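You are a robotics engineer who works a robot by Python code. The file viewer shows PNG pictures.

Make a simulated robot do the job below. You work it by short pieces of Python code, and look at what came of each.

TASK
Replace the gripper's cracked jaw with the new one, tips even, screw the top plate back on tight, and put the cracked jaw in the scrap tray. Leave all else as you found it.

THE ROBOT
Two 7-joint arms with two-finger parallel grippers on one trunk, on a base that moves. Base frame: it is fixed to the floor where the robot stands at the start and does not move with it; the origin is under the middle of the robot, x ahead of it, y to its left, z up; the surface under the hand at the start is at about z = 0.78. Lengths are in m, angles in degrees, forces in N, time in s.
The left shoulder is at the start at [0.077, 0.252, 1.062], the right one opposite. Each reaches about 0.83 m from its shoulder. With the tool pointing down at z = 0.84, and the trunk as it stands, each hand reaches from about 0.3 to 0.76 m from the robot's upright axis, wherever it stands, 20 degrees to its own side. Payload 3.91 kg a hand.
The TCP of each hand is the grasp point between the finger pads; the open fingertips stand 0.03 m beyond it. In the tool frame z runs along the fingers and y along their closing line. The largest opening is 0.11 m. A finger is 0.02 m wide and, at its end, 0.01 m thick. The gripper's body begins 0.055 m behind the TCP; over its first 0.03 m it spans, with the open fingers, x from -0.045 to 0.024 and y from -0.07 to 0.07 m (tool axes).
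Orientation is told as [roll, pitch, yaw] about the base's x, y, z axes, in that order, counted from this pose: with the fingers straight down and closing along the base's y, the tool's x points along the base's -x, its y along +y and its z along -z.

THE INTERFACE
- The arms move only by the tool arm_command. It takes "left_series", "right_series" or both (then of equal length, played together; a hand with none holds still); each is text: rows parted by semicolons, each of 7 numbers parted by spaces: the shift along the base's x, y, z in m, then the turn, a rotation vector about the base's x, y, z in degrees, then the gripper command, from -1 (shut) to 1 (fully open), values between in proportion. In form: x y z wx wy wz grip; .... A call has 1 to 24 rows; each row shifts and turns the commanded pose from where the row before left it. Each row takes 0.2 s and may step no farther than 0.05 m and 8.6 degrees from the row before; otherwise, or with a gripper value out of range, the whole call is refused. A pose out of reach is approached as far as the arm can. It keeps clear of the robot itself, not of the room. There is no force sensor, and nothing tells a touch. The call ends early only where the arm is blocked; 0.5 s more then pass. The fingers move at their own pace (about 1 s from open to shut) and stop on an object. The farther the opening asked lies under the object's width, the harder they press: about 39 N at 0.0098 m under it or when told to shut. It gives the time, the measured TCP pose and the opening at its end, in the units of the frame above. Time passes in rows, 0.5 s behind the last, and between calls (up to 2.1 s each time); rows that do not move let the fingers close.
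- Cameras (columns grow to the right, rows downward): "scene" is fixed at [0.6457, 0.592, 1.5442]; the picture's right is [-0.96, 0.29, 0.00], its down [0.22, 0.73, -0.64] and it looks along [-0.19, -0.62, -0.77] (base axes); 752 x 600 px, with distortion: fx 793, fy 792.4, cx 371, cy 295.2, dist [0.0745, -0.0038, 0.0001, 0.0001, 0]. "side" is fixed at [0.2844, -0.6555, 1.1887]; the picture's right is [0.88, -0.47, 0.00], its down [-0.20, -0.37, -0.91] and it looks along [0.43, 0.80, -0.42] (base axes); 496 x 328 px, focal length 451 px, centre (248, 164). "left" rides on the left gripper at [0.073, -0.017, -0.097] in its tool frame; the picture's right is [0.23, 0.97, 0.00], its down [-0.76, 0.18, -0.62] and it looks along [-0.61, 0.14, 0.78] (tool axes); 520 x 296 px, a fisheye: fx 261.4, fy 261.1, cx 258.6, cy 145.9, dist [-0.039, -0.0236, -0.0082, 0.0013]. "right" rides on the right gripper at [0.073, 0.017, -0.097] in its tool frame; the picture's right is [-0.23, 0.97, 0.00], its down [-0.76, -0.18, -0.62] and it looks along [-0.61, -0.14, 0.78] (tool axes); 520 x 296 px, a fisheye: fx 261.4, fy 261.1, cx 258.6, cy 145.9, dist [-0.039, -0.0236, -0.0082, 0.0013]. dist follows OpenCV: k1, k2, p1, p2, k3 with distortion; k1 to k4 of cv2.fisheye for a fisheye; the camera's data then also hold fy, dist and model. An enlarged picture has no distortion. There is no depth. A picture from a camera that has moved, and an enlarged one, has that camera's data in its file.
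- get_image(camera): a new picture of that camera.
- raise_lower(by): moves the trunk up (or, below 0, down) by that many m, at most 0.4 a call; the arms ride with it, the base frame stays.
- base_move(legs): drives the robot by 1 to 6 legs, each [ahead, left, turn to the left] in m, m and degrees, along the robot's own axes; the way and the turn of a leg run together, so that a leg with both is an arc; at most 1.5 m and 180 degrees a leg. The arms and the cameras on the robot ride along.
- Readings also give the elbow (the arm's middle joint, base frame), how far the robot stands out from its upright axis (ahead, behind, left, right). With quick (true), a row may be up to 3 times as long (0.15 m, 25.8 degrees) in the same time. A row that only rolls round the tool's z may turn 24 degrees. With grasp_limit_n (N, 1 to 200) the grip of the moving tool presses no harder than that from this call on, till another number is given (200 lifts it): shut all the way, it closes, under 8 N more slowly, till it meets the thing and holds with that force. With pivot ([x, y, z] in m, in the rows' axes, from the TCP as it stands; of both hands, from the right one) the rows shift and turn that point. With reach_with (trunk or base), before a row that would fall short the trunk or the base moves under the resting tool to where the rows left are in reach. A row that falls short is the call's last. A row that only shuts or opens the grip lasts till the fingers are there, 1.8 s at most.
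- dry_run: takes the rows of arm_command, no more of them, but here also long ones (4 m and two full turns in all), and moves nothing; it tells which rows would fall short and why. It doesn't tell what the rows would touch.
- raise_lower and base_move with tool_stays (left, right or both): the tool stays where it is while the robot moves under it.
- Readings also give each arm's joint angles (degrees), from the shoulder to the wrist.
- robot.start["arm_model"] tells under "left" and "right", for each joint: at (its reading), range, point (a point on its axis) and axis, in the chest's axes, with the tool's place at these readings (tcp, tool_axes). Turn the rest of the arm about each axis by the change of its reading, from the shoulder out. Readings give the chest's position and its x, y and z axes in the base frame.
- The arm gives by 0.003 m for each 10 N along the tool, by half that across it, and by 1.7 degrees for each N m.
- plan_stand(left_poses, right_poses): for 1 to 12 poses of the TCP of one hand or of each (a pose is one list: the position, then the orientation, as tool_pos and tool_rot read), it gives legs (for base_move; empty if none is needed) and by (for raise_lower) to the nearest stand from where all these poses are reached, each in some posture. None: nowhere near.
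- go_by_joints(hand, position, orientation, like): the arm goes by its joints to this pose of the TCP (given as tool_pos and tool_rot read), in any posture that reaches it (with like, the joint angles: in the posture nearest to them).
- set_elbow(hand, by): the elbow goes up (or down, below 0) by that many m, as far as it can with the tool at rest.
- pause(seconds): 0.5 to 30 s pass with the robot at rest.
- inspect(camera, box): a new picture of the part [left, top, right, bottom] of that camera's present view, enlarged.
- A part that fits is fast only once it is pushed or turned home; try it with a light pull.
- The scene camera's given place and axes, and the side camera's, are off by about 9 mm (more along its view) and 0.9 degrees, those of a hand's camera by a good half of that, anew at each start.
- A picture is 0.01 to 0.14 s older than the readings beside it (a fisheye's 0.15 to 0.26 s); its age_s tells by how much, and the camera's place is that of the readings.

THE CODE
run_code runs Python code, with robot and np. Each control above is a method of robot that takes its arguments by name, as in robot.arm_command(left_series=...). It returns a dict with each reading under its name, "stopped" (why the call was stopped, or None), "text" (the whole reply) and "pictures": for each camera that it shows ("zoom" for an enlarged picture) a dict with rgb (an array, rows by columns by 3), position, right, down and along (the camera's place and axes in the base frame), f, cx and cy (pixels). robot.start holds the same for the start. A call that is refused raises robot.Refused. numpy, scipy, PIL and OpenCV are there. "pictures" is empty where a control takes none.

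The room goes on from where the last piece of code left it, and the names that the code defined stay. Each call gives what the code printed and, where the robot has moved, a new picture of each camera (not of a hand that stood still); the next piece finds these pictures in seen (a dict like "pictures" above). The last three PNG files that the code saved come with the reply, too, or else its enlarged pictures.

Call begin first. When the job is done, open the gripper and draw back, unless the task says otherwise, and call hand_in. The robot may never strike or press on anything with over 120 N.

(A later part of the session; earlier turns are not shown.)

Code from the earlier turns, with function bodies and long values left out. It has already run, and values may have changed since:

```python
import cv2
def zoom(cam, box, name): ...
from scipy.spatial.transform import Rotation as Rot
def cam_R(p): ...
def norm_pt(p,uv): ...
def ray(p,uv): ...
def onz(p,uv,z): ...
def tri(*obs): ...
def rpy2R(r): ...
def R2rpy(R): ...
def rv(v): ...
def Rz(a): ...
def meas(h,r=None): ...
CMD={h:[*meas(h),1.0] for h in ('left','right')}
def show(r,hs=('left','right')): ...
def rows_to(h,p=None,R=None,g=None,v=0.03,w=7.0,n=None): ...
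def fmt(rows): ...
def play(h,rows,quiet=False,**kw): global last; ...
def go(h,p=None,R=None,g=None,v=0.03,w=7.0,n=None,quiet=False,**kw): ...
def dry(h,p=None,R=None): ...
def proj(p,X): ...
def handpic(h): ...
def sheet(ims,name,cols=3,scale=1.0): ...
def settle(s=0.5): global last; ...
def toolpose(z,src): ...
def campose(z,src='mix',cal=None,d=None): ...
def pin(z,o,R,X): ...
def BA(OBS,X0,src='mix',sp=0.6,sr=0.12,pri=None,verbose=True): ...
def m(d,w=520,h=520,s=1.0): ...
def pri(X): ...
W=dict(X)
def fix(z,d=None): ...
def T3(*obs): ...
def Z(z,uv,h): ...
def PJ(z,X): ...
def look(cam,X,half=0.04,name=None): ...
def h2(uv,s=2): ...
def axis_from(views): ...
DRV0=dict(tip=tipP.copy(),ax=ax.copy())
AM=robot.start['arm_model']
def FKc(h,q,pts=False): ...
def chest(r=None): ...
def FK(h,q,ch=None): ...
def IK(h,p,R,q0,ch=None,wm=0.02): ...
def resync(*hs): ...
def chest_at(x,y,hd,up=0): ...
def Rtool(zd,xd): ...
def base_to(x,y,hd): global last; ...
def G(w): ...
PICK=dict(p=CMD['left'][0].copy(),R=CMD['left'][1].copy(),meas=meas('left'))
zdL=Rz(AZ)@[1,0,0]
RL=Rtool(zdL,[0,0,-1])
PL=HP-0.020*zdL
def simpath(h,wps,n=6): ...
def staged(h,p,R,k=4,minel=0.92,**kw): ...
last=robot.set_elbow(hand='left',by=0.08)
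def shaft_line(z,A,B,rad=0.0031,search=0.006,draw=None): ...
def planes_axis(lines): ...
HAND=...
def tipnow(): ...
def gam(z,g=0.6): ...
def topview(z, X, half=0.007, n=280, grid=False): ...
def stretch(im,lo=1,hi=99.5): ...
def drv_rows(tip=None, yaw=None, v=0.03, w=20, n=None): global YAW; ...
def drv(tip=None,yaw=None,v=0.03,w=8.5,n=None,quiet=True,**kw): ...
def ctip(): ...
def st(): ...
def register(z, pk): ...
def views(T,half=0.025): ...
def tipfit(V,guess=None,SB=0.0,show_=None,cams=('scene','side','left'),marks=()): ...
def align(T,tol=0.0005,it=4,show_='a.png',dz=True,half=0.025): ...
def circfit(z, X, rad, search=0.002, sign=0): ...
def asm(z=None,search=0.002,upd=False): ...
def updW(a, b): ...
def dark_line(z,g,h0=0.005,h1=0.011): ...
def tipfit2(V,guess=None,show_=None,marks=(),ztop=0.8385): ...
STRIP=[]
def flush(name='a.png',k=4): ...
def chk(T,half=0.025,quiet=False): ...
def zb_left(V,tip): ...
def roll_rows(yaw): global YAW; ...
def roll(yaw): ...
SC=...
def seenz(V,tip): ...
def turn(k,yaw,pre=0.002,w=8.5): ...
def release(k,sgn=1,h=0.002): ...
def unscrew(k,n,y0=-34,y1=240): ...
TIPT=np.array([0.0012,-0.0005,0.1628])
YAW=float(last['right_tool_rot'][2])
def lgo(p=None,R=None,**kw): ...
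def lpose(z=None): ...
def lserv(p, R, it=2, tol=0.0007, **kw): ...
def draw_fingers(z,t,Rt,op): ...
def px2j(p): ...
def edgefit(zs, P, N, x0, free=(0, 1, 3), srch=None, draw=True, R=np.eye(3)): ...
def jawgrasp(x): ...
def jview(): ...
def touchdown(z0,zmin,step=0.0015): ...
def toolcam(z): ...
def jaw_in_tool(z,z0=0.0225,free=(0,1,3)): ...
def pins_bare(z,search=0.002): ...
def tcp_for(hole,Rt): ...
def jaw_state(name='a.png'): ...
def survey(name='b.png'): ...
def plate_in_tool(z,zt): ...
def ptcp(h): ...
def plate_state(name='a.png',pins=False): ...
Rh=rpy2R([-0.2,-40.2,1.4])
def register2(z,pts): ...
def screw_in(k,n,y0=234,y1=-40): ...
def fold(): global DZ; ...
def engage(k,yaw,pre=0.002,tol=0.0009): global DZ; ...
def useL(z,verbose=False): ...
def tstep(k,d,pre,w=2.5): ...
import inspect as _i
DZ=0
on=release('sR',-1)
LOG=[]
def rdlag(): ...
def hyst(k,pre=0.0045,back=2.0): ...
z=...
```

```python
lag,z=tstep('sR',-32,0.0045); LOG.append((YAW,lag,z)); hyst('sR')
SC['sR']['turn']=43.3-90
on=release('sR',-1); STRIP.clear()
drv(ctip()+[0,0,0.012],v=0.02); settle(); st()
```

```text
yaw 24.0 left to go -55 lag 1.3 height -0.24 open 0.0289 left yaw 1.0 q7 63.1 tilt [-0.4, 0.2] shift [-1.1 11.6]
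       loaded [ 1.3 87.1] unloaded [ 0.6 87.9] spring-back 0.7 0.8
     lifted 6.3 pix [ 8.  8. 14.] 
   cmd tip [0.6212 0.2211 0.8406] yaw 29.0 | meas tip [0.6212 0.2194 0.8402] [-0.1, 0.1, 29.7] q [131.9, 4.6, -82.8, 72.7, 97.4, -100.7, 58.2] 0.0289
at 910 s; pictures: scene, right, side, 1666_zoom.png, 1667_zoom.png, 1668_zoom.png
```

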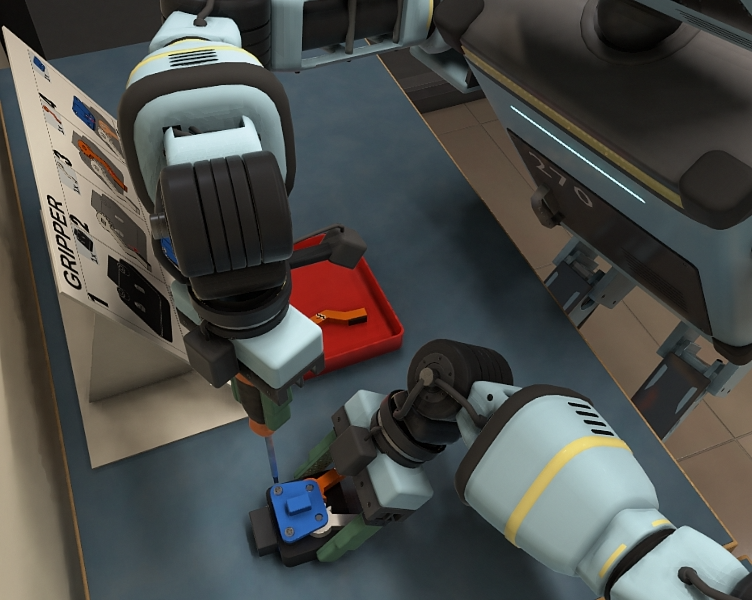

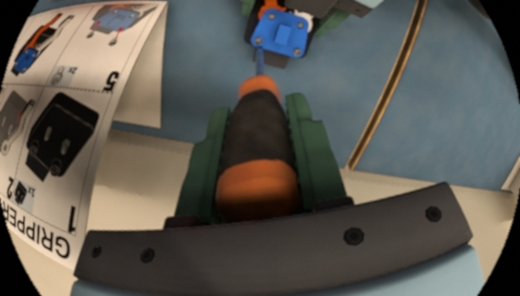

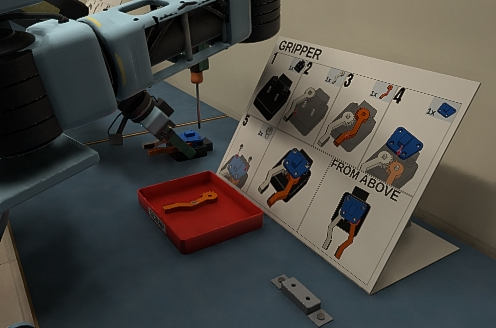

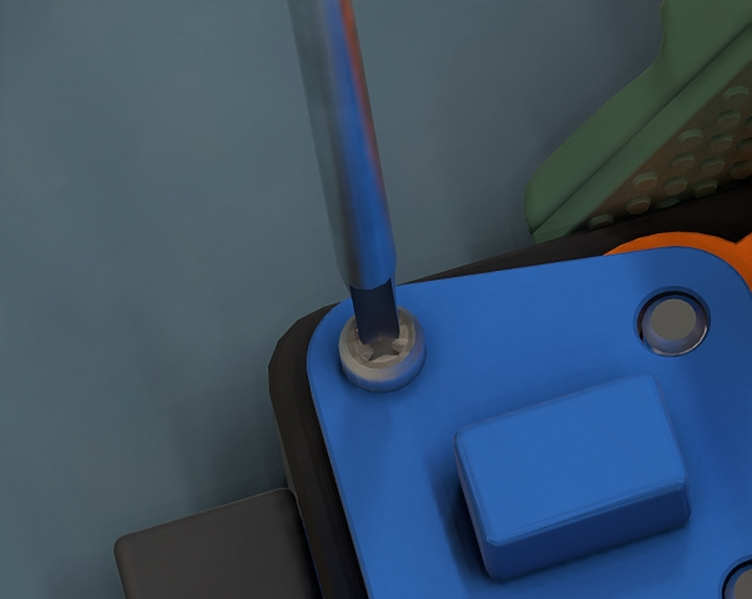

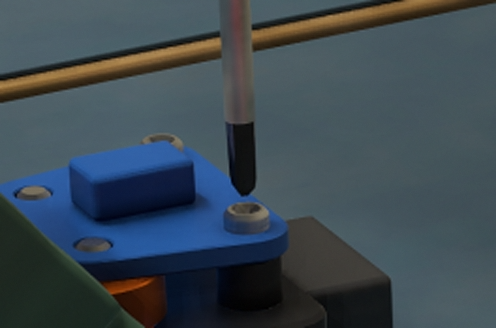

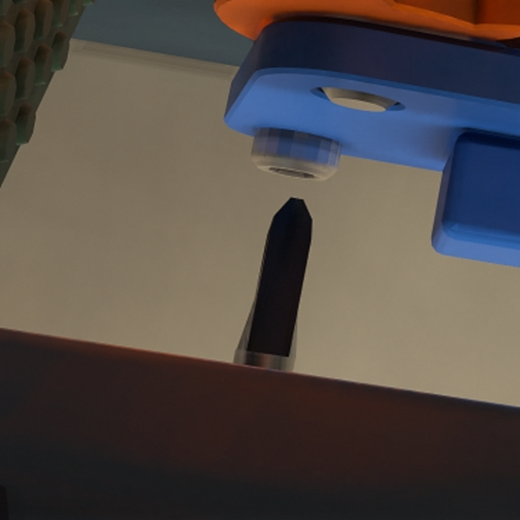

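```python
drv([0.6195,0.242,0.853],v=0.02); settle()
ims=[]
for k in('sR','sL'):
    z=look('scene',W[k],0.02); ims.append(gam(topview(z,W[k],0.007,420),0.7) if 'gam' in globals() else topview(z,W[k],0.007,420))
for k in('sR','sL'):
    z=look('side',W[k],0.015); ims.append(cv2.resize(z['rgb'],(635,420))[:,107:527])
sheet(ims,'a.png',cols=4)
```

```text
at 911 s; pictures: scene, right, side, a.png
```

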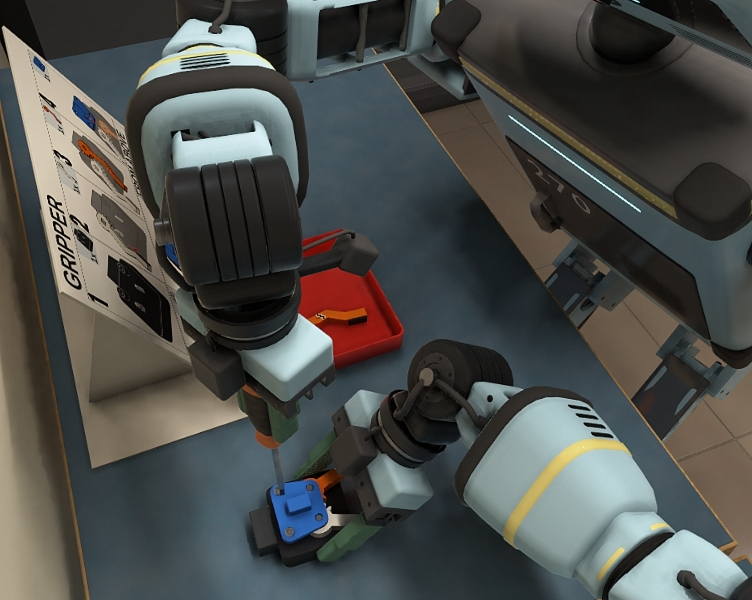

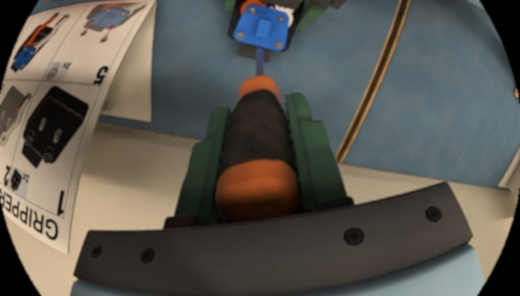

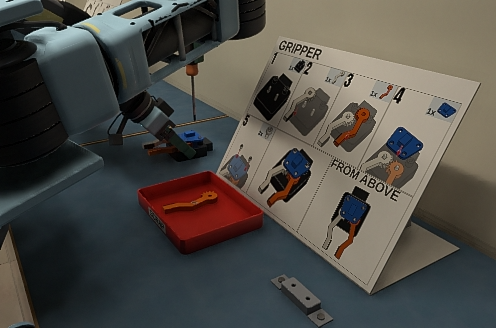

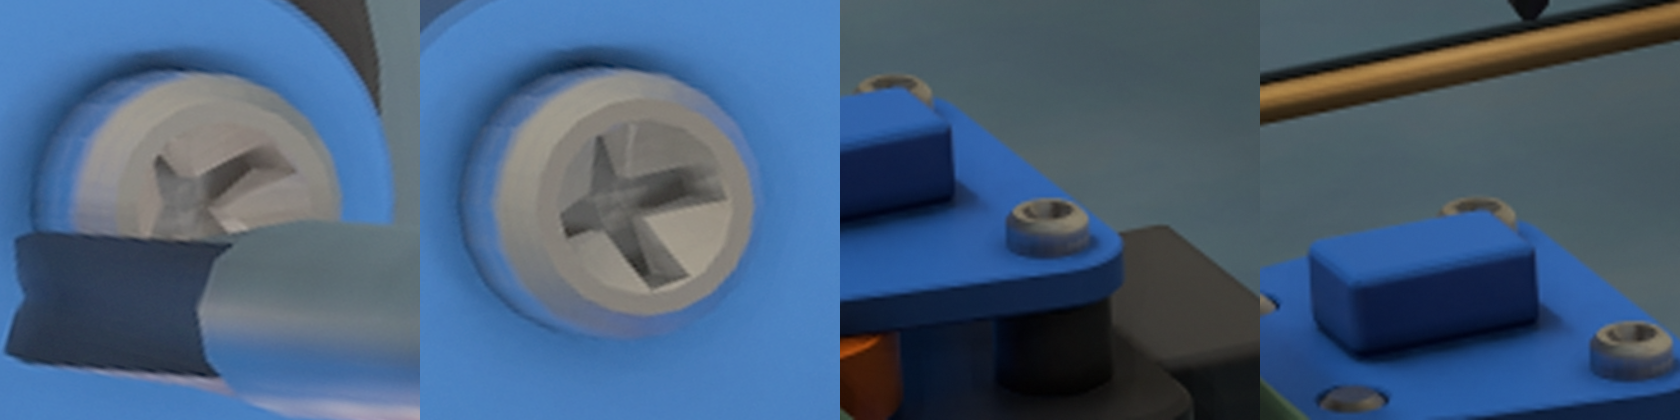

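```python
roll(94)
drv(np.r_[W['sL'][:2],0.845],v=0.02); settle()
d=tipnow()-ctip(); print(d); CMD['right'][0]=CMD['right'][0]+d; DZ=0; SC['sL']['off']=np.zeros(2)
z=engage('sL',94); print(); 
if abs(z-SC['sL']['seat'])<0.0005:
    SC['sL']['seat']=z
    for i in range(2):
        lag,z=tstep('sL',-12,0.0045); a,b=hyst('sL')
        if a[0]-b[0]>0.85 or z-SC['sL']['seat']>0.0005: break
flush(k=2)
```

```text
[-0.0009 -0.0029  0.0005]
  engage sL tries 1 err [-0.  -0.2] dz -2.2 seat vs expected mm -0.08 | 
  yaw 82 left to go -67 lag 1.3 height -0.25 open 0.0289 left yaw 1.0 q7 2.4 tilt [-0.2, 0.2] shift [-0.4 13.4]
       loaded [ 1.3 84.4] unloaded [ 0.7 85.2] spring-back 0.6 0.8
  yaw 72.0 left to go -79 lag 1.5 height -0.24 open 0.0289 left yaw 0.9 q7 11.8 tilt [0.0, 0.0] shift [-0.4 13.3]
       loaded [ 1.5 83.8] unloaded [ 0.9 84.3] spring-back 0.6 0.5
at 924 s; pictures: scene, right, side, a.png
```

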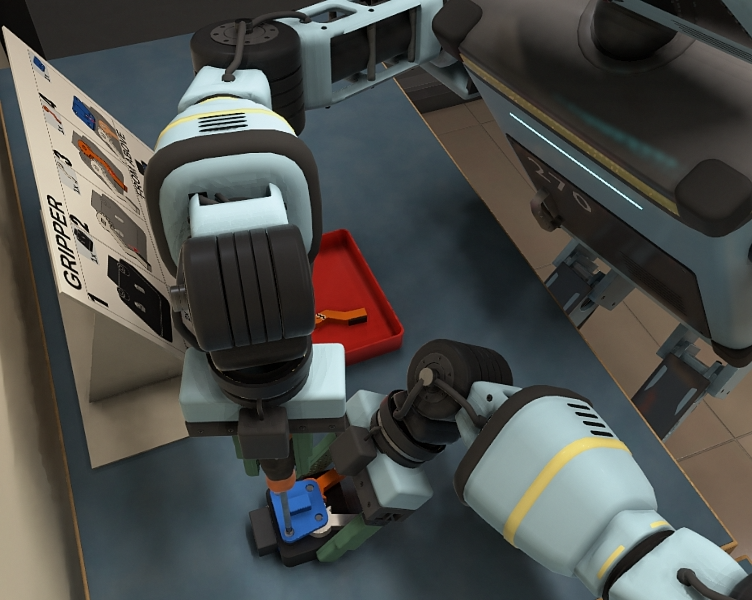

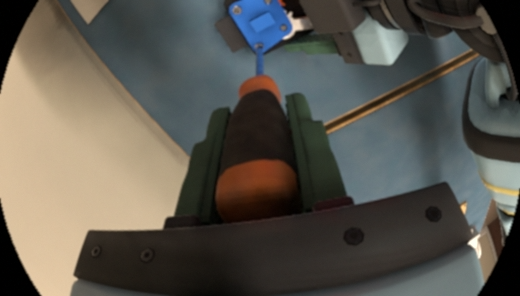

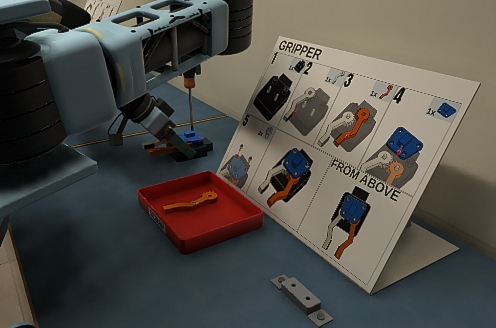

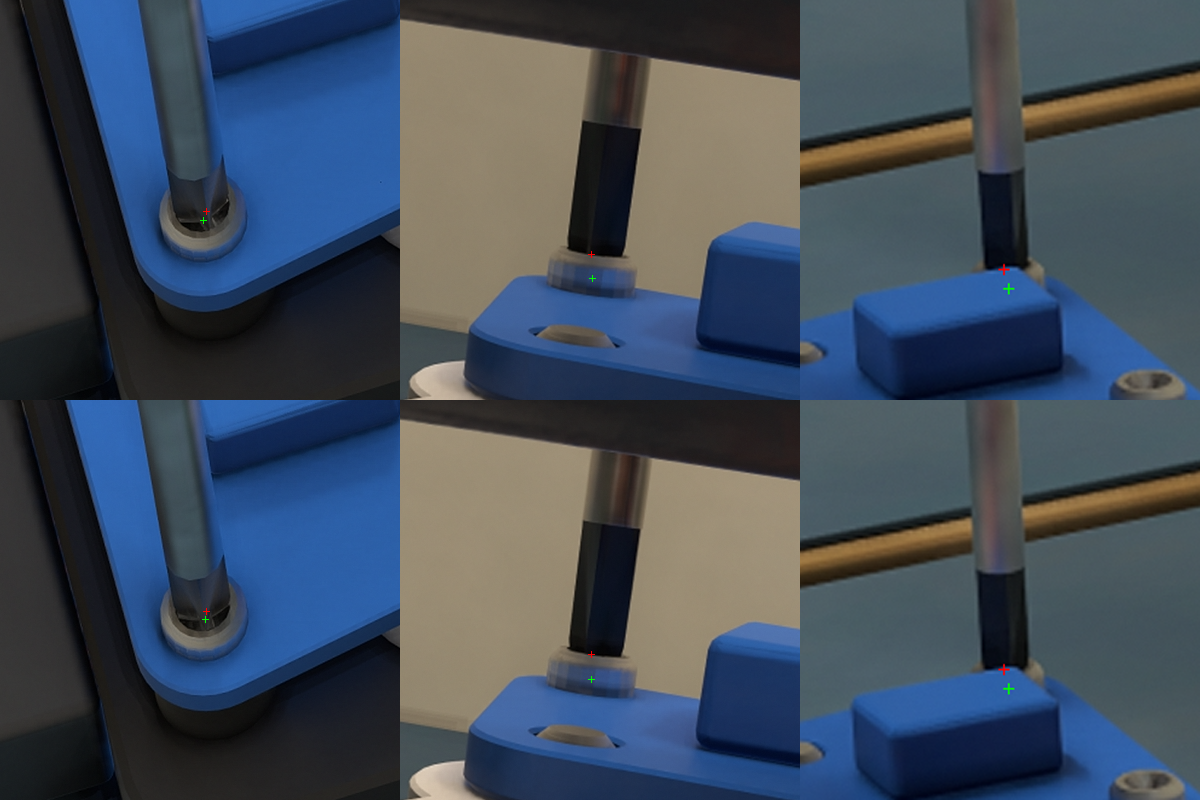

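```python
on=release('sL',-1); STRIP.clear()
drv(ctip()+[0,0,0.03],v=0.02); settle(); st()
print(HAND); print(PL,RL,zdL); print(PICK); print(DRV0); print(TIPT)
```

```text
lifted 4.9 pix [ 9.  9. 15.] 
   cmd tip [0.6198 0.2621 0.8575] yaw 77.0 | meas tip [0.6205 0.2628 0.8587] [-0.2, 0.2, 77.9] q [132.8, -5.4, -78.6, 58.3, 93.6, -104.7, 5.9] 0.0289
{'L': (array([0.5138, 0.159 , 0.96  ]), array([[-0.    ,  0.9511,  0.309 ],
       [-0.    ,  0.309 , -0.9511],
       [-1.    ,  0.    ,  0.    ]])), 'R': (array([0.5224, 0.1409, 1.008 ]), array([[-0.951 , -0.309 , -0.0081],
       [-0.309 ,  0.9511, -0.0029],
       [ 0.0086, -0.0003, -1.    ]])), 'mL': (array([0.5163, 0.1606, 0.9611]), array([[-0.0023,  0.9511,  0.309 ],
       [-0.0047,  0.309 , -0.951 ],
       [-1.    , -0.0036,  0.0038]])), 'mR': (array([0.5227, 0.141 , 1.007 ]), array([[-0.951 , -0.309 , -0.0111],
       [-0.309 ,  0.951 , -0.0054],
       [ 0.0122, -0.0017, -0.9999]]))}
[0.5138 0.159  0.96  ] [[ 0.      0.9511  0.309 ]
 [ 0.      0.309  -0.9511]
 [-1.      0.      0.    ]] [ 0.309  -0.9511  0.    ]
{'p': array([ 0.4532, -0.2186,  0.8141]), 'R': array([[ 0.9628,  0.2648, -0.0549],
       [ 0.2643, -0.9643, -0.0151],
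       [-0.0569, -0.    , -0.9984]]), 'meas': (array([ 0.4534, -0.218 ,  0.8138]), array([[ 0.9628,  0.2654, -0.0514],
       [ 0.2652, -0.9641, -0.0105],
       [-0.0523, -0.0035, -0.9986]]))}
{'tip': array([ 0.5647, -0.188 ,  0.7874]), 'ax': array([-0.9628, -0.2643,  0.0569])}
[ 0.0012 -0.0005  0.1628]
at 928 s; pictures: scene, right, side, 1717_zoom.png, 1718_zoom.png, 1719_zoom.png
```

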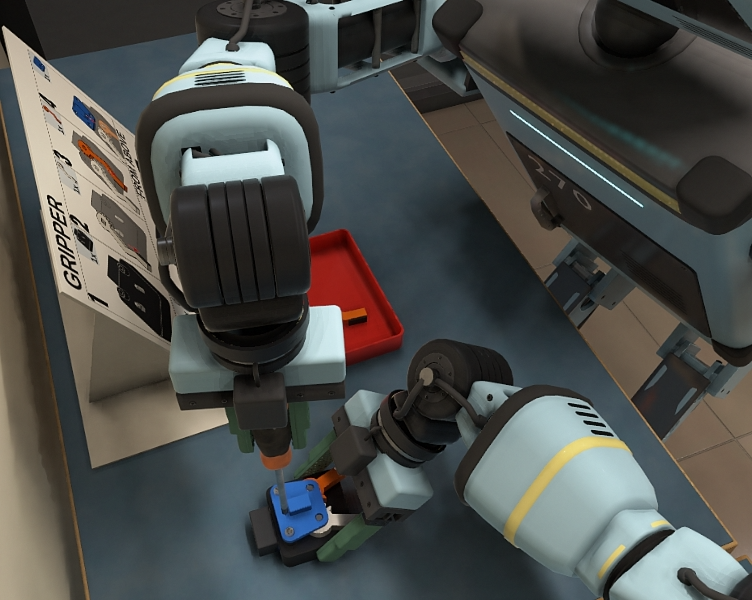

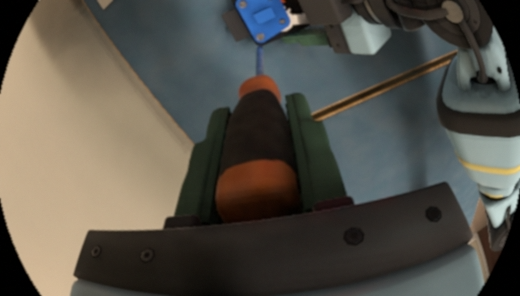

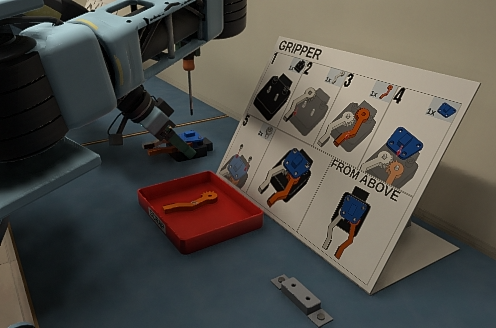

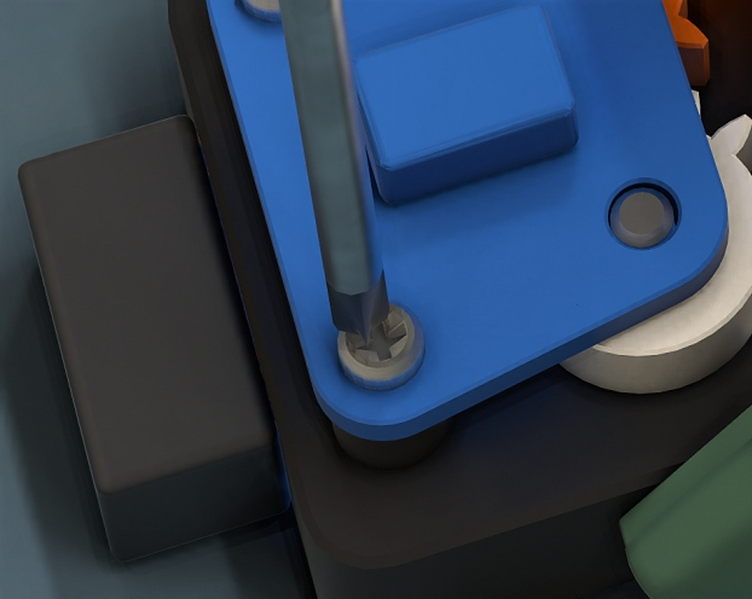

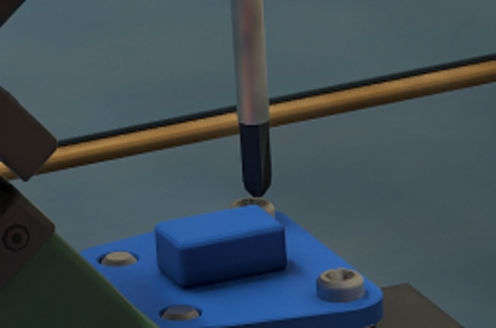

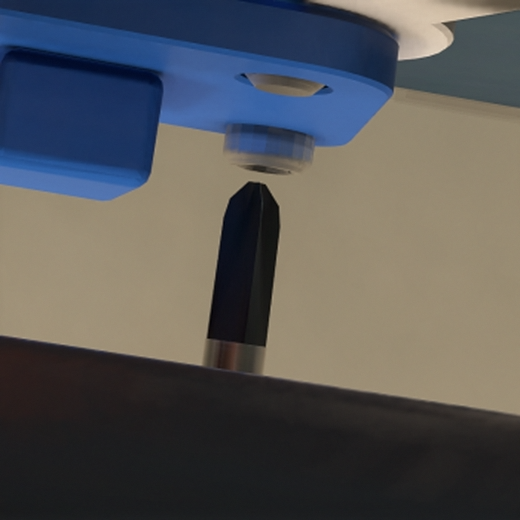

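```python
drv([0.615,0.25,0.975],yaw=60,v=0.03); drv([0.60,-0.10,0.977],yaw=40,v=0.04); settle(); st()
go('left',g=G(0.10),n=5,quiet=True); settle(); show(last)
print(Rh, CMD['left'])
```

```text
cmd tip [ 0.6   -0.1    0.977] yaw 40.0 | meas tip [ 0.5991 -0.1008  0.977 ] [-0.1, 0.4, 40.8] q [156.3, 52.9, -83.7, 105.6, 121.1, -115.3, 38.9] 0.0289
  left [0.5717, 0.2397, 0.8152] [-0.2, -40.1, 1.2] open 0.1006 q [114.5, 30.8, -100.3, 123.5, 35.9, -75.3, 85.2] cmd [0.5725 0.2387 0.8142] [ -0.2 -40.2   1.4]
  right [0.6002, -0.0988, 1.1398] [-0.1, 0.4, 40.8] open 0.0289 q [156.2, 52.9, -83.7, 105.6, 121.1, -115.3, 38.9] cmd [ 0.6006 -0.0988  1.1398] [ 0.  0. 40.]
[[-0.7636 -0.0222  0.6453]
 [-0.0187  0.9998  0.0123]
 [-0.6455 -0.0027 -0.7638]] [array([0.5725, 0.2387, 0.8142]), array([[-0.7636, -0.0222,  0.6453],
       [-0.0187,  0.9998,  0.0123],
       [-0.6455, -0.0027, -0.7638]]), 0.8181818181818183]
at 934 s; pictures: scene, right, left, side
```

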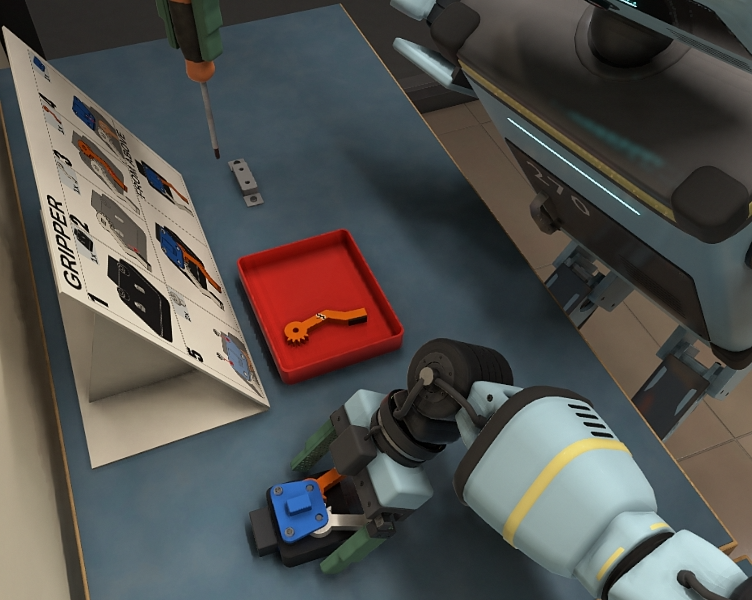

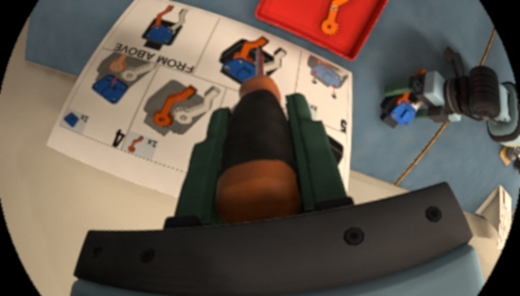

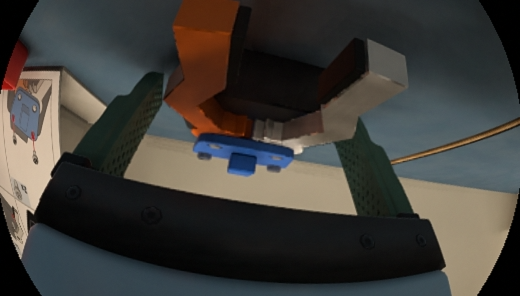

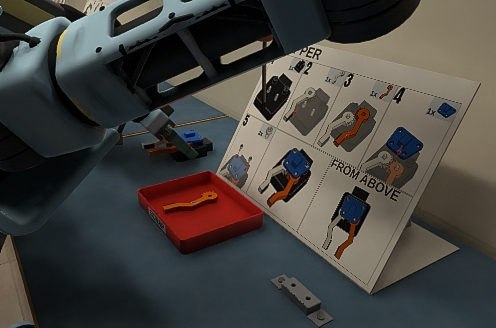

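```python
p=CMD['left'][0].copy()
go('left',p-Rh[:,2]*0.08,v=0.015,quiet=True); settle(); show(last,('left',))
go('left',CMD['left'][0]+[-0.04,0,0.04],v=0.02,quiet=True); settle(); show(last,('left',))
zs1,xo_,xw_=survey()
```

```text
left [0.5198, 0.2385, 0.875] [0.0, -40.0, 1.2] open 0.1006 q [120.0, 34.0, -95.5, 136.4, 43.4, -84.3, 88.5] cmd [0.5208 0.2377 0.8753] [ -0.2 -40.2   1.4]
  left [0.4834, 0.2388, 0.9163] [0.0, -40.0, 1.2] open 0.1006 q [125.2, 35.5, -91.1, 144.0, 51.5, -89.5, 91.8] cmd [0.4808 0.2377 0.9153] [ -0.2 -40.2   1.4]
  orange [0.5896 0.2239 0.8142 2.7466] white [ 0.5888  0.2559  0.8142 -0.3461]
at 938 s; pictures: scene, left, side, b.png
```

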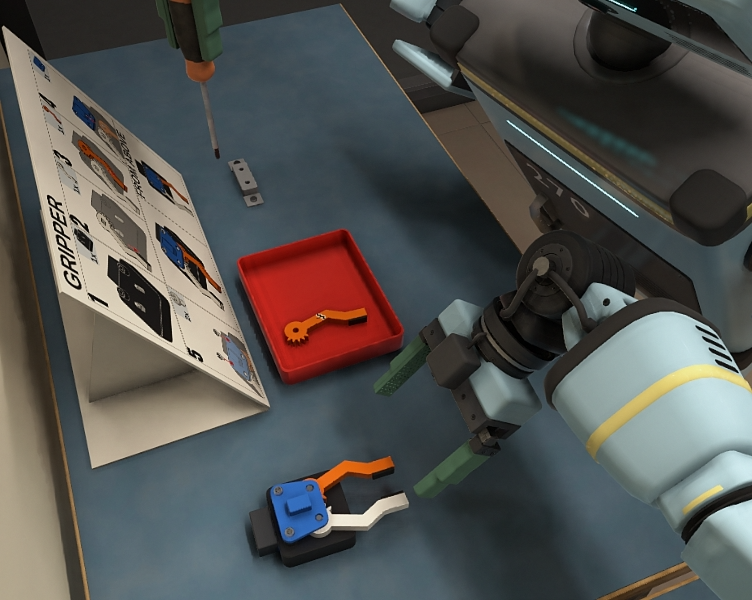

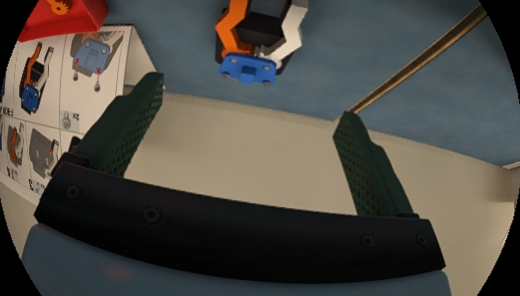

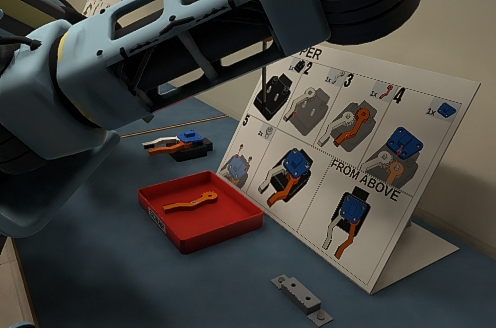

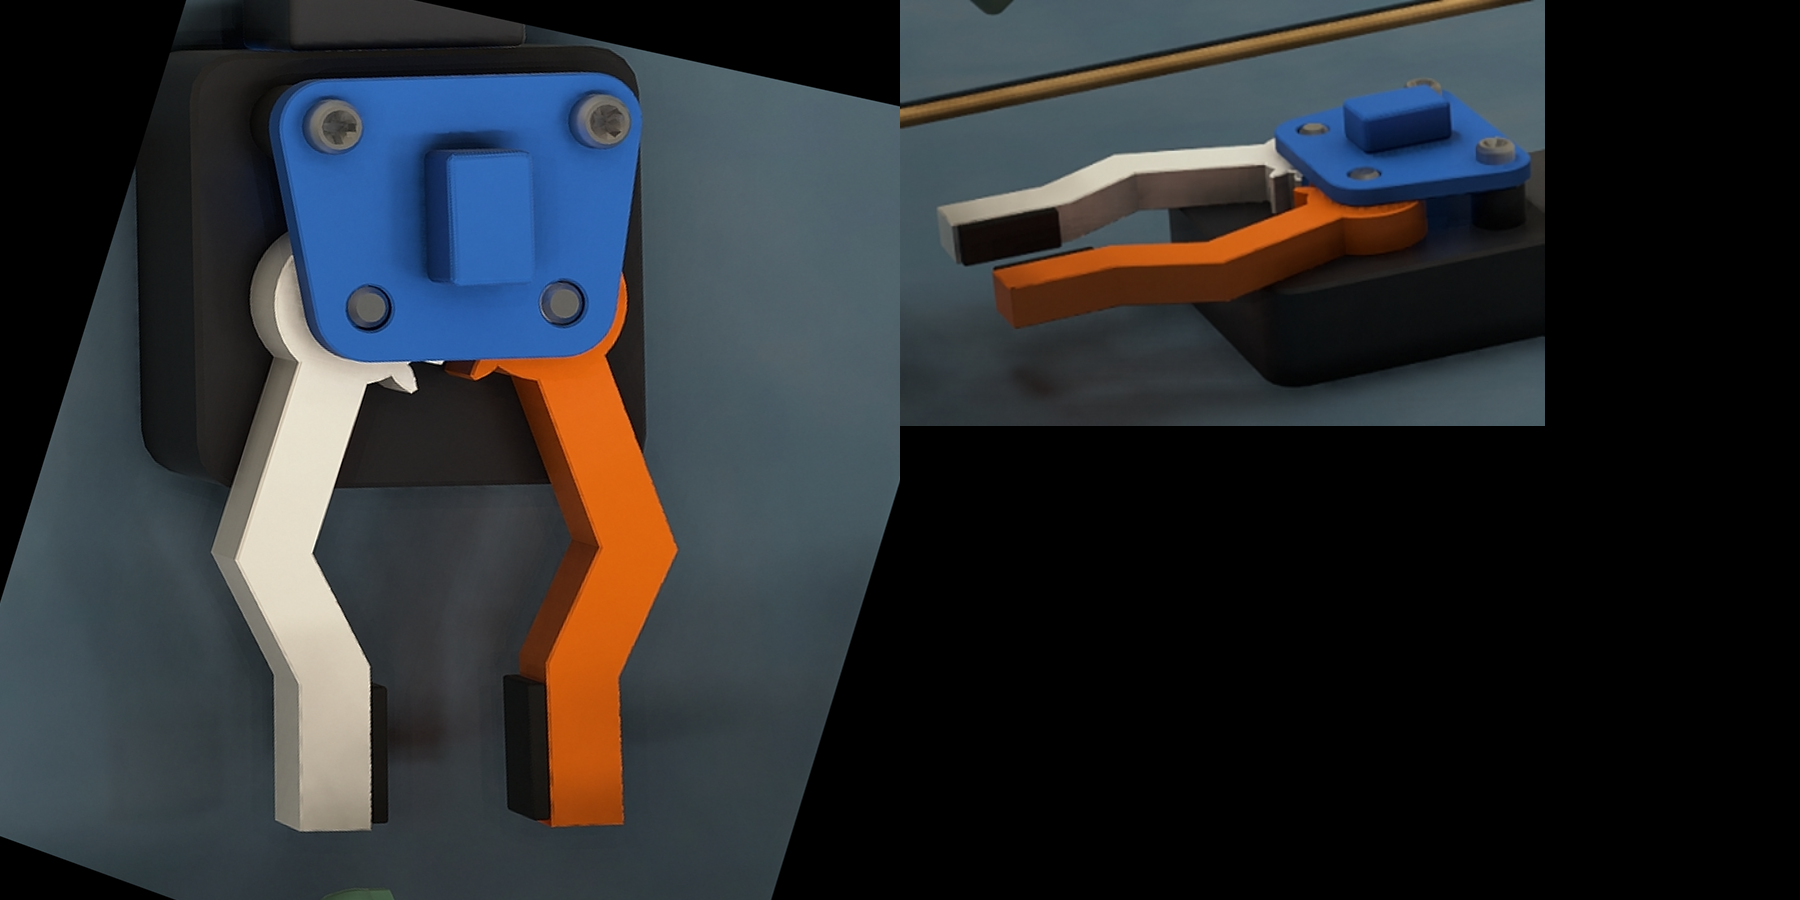

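```python
print(last['left_elbow'],last['right_elbow'])
Ppre=PL-zdL*0.075
go('left',[0.485,0.24,0.96],g=G(0.062),v=0.02,quiet=True); settle(); show(last,('left',)); print(last['left_elbow'])
dry('left',Ppre,RL)
```

```text
[0.3324, 0.5431, 1.0704] [0.5269, -0.3616, 1.1827]
  left [0.486, 0.2424, 0.9608] [-0.1, -40.0, 1.2] open 0.0625 q [129.8, 36.3, -84.4, 142.9, 61.2, -90.7, 88.9] cmd [0.485 0.24  0.96 ] [ -0.2 -40.2   1.4]
[0.3269, 0.5453, 1.0943]
left hand would fall short: row 1 (row 1: joint 4 at its end (1 is at the shoulder); short by 0.01 m and 83.0 degrees; another posture of the arm reaches the last pose; with reach_with the robot looks for a place from which the rows are in reach)
at 940 s; pictures: scene, left, side
```

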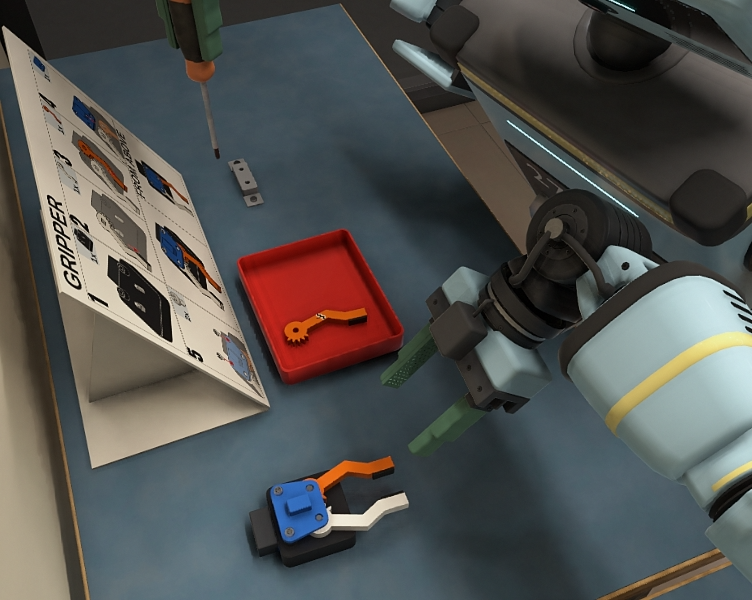

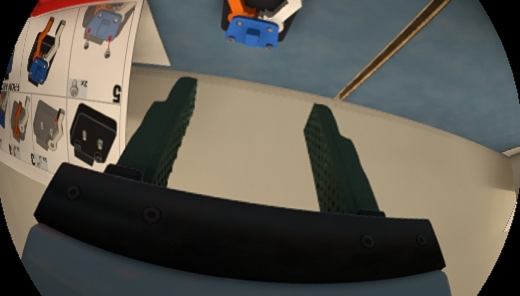

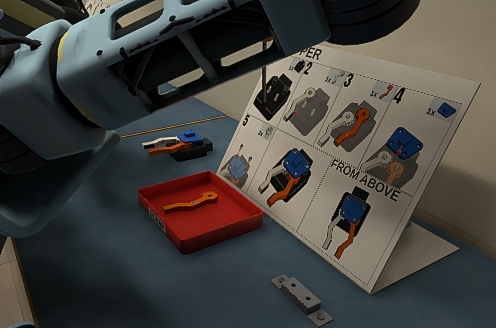

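```python
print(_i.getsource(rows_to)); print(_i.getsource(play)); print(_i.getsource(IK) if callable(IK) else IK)
def drypath(h,wps):
    sv=[CMD[h][0].copy(),CMD[h][1].copy(),CMD[h][2]]; rows=[]
    p,R=sv[0],sv[1]
    for (pp,RR) in wps:
        RR=rpy2R(RR) if np.ndim(RR)==1 else RR
        rows.append(np.r_[np.array(pp)-p,Rot.from_matrix(RR@R.T).as_rotvec(degrees=True),sv[2]]); p,R=np.array(pp),RR
    print(robot.dry_run(**{h+'_series':fmt(rows)})['text'])
drypath('left',[([0.53,0.23,0.97],[0,-40,-35]),([0.51,0.225,0.97],[0,-45,-72]),(Ppre,RL)])
print(R2rpy(RL), rpy2R([0,-89,-72]))
```

```text
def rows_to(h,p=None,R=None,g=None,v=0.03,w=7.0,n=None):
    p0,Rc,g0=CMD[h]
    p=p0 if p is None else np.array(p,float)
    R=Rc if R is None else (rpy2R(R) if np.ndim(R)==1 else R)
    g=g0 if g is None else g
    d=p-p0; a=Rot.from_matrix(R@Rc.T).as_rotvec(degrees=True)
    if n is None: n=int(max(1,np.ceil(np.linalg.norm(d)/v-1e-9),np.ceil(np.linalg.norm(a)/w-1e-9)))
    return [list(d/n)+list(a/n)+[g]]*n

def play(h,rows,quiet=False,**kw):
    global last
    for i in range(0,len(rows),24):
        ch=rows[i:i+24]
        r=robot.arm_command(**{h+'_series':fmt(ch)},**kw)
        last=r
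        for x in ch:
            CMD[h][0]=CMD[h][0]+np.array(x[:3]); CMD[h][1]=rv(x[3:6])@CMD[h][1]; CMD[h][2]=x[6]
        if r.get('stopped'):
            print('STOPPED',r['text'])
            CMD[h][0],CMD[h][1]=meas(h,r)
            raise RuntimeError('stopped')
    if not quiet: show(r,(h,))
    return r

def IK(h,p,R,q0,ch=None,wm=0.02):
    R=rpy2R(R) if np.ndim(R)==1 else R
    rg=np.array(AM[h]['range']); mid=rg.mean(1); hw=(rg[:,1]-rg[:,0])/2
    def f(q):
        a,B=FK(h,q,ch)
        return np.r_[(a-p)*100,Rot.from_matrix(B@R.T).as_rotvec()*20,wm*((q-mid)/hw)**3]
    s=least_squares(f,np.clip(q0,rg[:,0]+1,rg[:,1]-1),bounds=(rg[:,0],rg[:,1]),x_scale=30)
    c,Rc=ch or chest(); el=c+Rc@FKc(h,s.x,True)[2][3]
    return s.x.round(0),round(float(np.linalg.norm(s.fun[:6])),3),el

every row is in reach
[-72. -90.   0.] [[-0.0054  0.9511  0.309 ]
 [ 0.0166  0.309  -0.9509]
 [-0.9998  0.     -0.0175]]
at 940 s; pictures: scene, side
```

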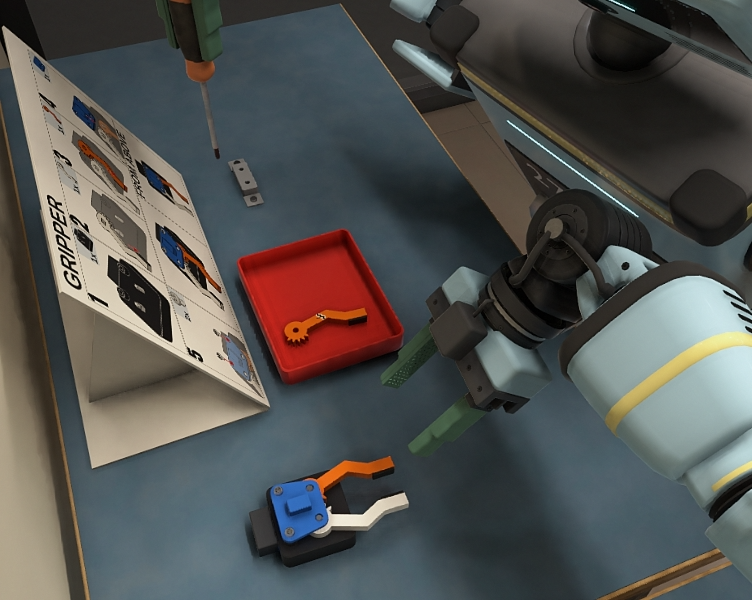

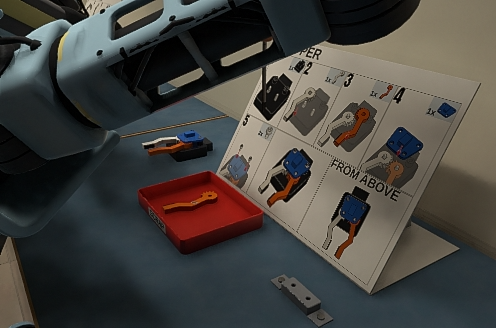

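```python
staged('left',[0.53,0.23,0.97],[0,-40,-35],k=2,minel=0.95)
staged('left',[0.51,0.225,0.97],[0,-45,-72],k=2,minel=0.95)
staged('left',Ppre,RL,k=3,minel=0.93)
```

```text
[128.7, 41.9, -84.4, 138.3, 64.3, -74.3, 65.2] [0.3009, 0.5641, 1.0917]
   [126.9, 43.8, -82.8, 130.4, 75.4, -63.1, 38.2] [0.2936, 0.5715, 1.0813]
  left [0.5294, 0.2307, 0.9719] [0.4, -39.9, -35.0] open 0.0625 q [126.9, 43.8, -82.8, 130.4, 75.4, -63.1, 38.3] cmd [0.53 0.23 0.97] [  0. -40. -35.]
   [124.7, 47.8, -81.3, 127.1, 91.3, -55.0, 9.3] [0.2728, 0.5839, 1.0694]
   [119.5, 47.6, -76.8, 121.8, 107.5, -57.4, -19.1] [0.2719, 0.5846, 1.0503]
  left [0.5097, 0.2252, 0.9713] [0.0, -44.9, -71.9] open 0.0625 q [119.5, 47.6, -76.8, 121.8, 107.5, -57.4, -19.1] cmd [0.51  0.225 0.97 ] [  0. -45. -72.]
   [108.3, 53.5, -72.4, 124.2, 112.9, -45.0, -30.7] [0.2368, 0.6005, 1.0139]
   [93.4, 56.3, -64.4, 124.9, 124.7, -36.0, -48.4] [0.2057, 0.6004, 0.9669]
   [75.8, 54.6, -53.0, 123.9, 140.4, -33.3, -70.4] [0.1788, 0.5878, 0.9128]
Traceback (most recent call last):
  File "code113", line 4, in <module>
    staged('left',Ppre,RL,k=3,minel=0.93)
    ~~~~~~^^^^^^^^^^^^^^^^^^^^^^^^^^^^^^^
  File "code33", line 7, in staged
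    if last[h+'_elbow'][2]<minel: raise RuntimeError('elbow low')
                                  ^^^^^^^^^^^^^^^^^^^^^^^^^^^^^^^
RuntimeError: elbow low
at 948 s; pictures: scene, left, side
```

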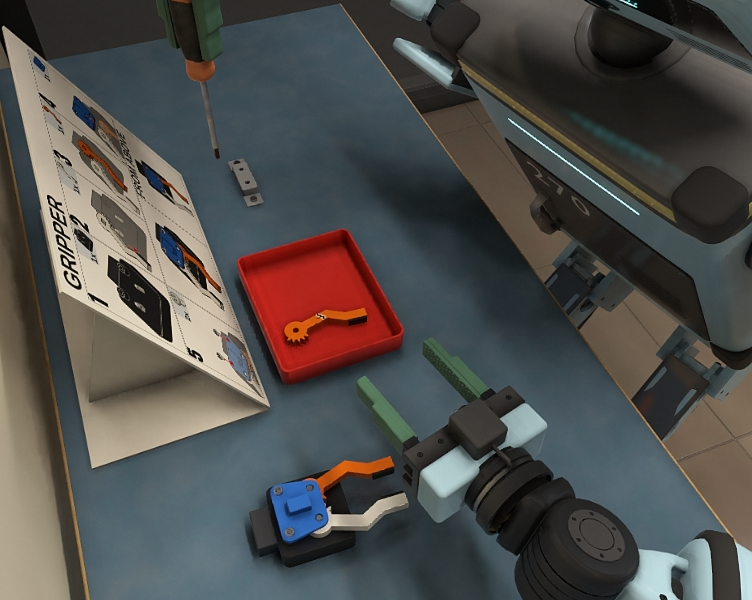

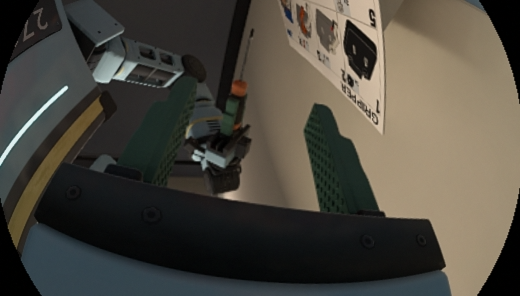

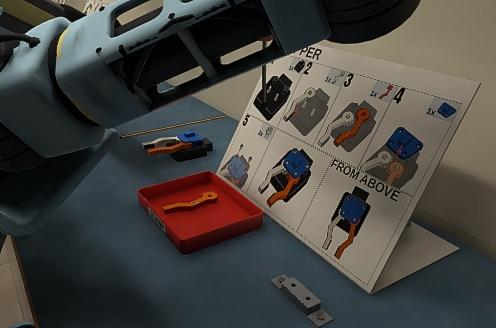

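```python
last=robot.set_elbow(hand='left',by=0.06); print(last['left_elbow'],last['left_joint angles'],last['stopped']); settle(); show(last)
tipH=np.array([0.5224,0.1409,1.008-0.1628])
drv([tipH[0],tipH[1],0.977],yaw=18,v=0.035); settle(); st()
drv(tipH,v=0.025); settle(); st(); show(last)
```

```text
[0.1857, 0.6015, 0.9606] [90.1, 58.7, -70.9, 123.9, 158.8, -28.3, -86.9] None
  left [0.4904, 0.2306, 0.9614] [-90.0, -90.0, 18.3] open 0.0625 q [90.1, 58.7, -70.8, 123.9, 158.7, -28.3, -86.7] cmd [0.4906 0.2304 0.96  ] [-72. -90.   0.]
  right [0.5991, -0.0997, 1.1395] [-0.1, 0.2, 40.7] open 0.0289 q [156.1, 53.0, -83.6, 105.9, 120.9, -115.1, 38.9] cmd [ 0.6006 -0.0988  1.1398] [ 0.  0. 40.]
   cmd tip [0.5224 0.1409 0.977 ] yaw 18.0 | meas tip [0.5383 0.088  0.9768] [-0.3, 0.1, 23.9] q [158.1, 24.0, -86.4, 97.1, 125.3, -103.0, 73.0] 0.0289
   cmd tip [0.5224 0.1409 0.8452] yaw 18.0 | meas tip [0.5396 0.0876 0.8466] [-0.3, 0.0, 23.7] q [148.3, 27.2, -93.9, 111.7, 114.3, -89.4, 78.4] 0.0289
  left [0.4904, 0.2307, 0.9614] [-89.2, -90.0, 17.3] open 0.0625 q [91.6, 59.0, -72.5, 124.0, 160.5, -28.0, -88.3] cmd [0.4906 0.2304 0.96  ] [-72. -90.   0.]
  right [0.5402, 0.0893, 1.0094] [-0.3, 0.0, 23.7] open 0.0289 q [148.3, 27.2, -93.9, 111.7, 114.3, -89.4, 78.4] cmd [0.5234 0.1417 1.008 ] [ 0.  0. 18.]
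at 954 s; pictures: scene, right, left, side
```

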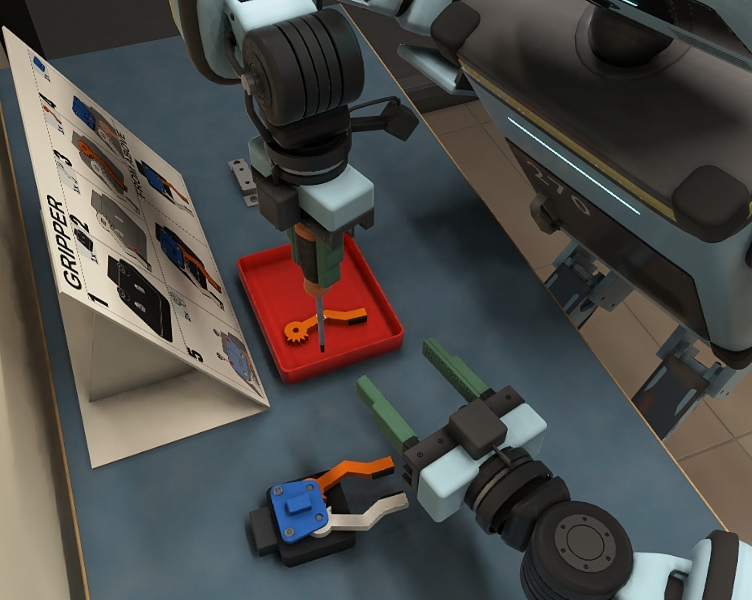

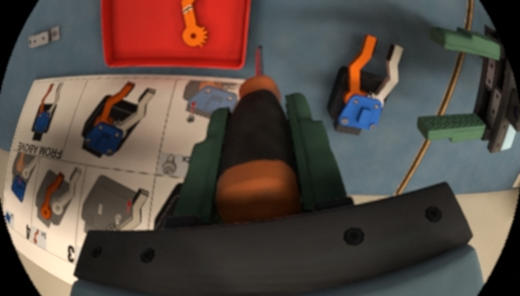

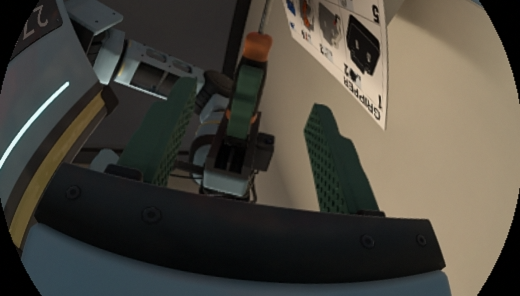

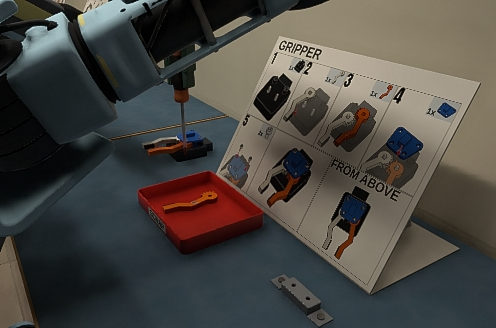

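```python
resync('right'); YAW=last['right_tool_rot'][2]
print(AM['right']['range'])
dry('right',HAND['R'][0],HAND['R'][1])
print(last['text'])
```

```text
[[-66.0, 170.0], [-23.0, 147.0], [-147.0, 147.0], [2.0, 144.0], [-164.0, 164.0], [-115.0, 115.0], [-172.0, 172.0]]
every row is in reach
clock: 953.8
left_tool_pos: [0.4904, 0.2307, 0.9614]
left_tool_rot: [-89.2, -90.0, 17.3]
left_opening: 0.0625
left_joint angles: [91.6, 59.0, -72.5, 124.0, 160.5, -28.0, -88.3]
left_elbow: [0.1892, 0.604, 0.9665]
right_tool_pos: [0.5402, 0.0893, 1.0094]
right_tool_rot: [-0.3, 0.0, 23.7]
right_opening: 0.0289
right_joint angles: [148.3, 27.2, -93.9, 111.7, 114.3, -89.4, 78.4]
right_elbow: [0.5799, -0.2174, 1.1904]
trunk travel left (down, up): [-0.321, 0.193]
robot x, y, heading: [0.1194, 0.0312, 18.3]
stands out: [0.473, 0.312, 0.593, 0.438]
chest position: [0.1768, 0.0478, 1.0702]
chest axes: [[0.7997, 0.2692, -0.5367], [-0.319, 0.9478, 0.0], [0.5087, 0.1712, 0.8438]]
at 954 s; pictures: scene, side
```

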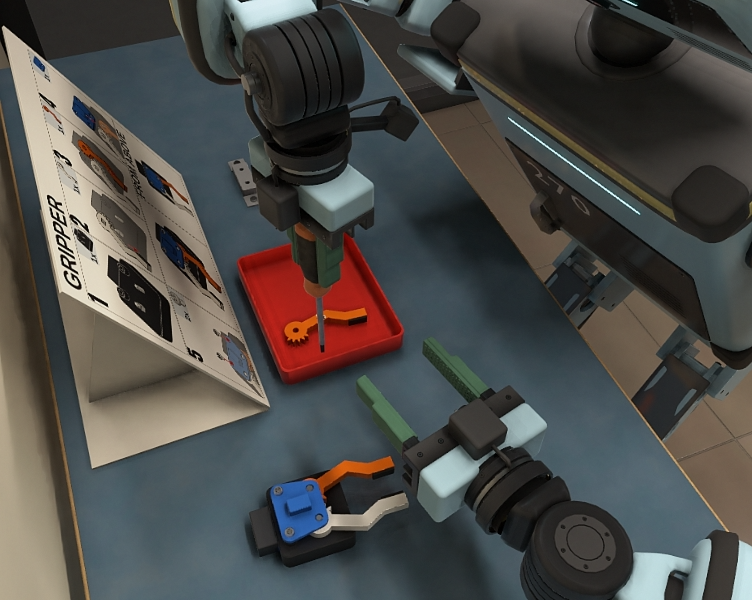

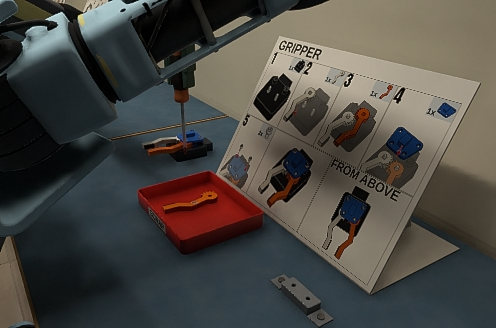

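```python
r=go('right',HAND['R'][0],HAND['R'][1],v=0.02,quiet=True); print(r['text'][:400]); settle(); YAW=18; show(last)
t,Rt=meas('right'); col=t+Rt@(TIPT*(0.1628-0.117)/0.1628); print('collar at',col)
tl,Rl=meas('left'); print('collar in left tool frame',Rl.T@(col-tl))
```

```text
clock: 954.7
left_tool_pos: [0.4904, 0.2308, 0.9613]
left_tool_rot: [-109.1, -89.9, 37.3]
left_opening: 0.0625
left_joint angles: [91.7, 59.0, -72.5, 124.0, 160.5, -28.0, -88.2]
left_elbow: [0.1892, 0.604, 0.9665]
right_tool_pos: [0.5216, 0.139, 1.0062]
right_tool_rot: [0.1, 0.7, 17.9]
right_opening: 0.0289
right_joint angles: [148.3, 18.5, -94.3, 106.0, 115.4, -87.2, 86.7]
right_elbow: [0.5739, -
  left [0.4904, 0.2307, 0.9614] [-92.6, -90.0, 20.8] open 0.0625 q [91.7, 59.0, -72.5, 124.0, 160.5, -28.0, -88.2] cmd [0.4906 0.2304 0.96  ] [-72. -90.   0.]
  right [0.5214, 0.1387, 1.0063] [0.3, 0.6, 17.9] open 0.0289 q [148.3, 18.5, -94.2, 106.0, 115.4, -87.2, 86.6] cmd [0.5224 0.1409 1.008 ] [-0.   0.5 18. ]
collar at [0.5206 0.1385 0.9605]
collar in left tool frame [ 0.0009 -0.0001  0.097 ]
at 955 s; pictures: scene, right, left, side
```

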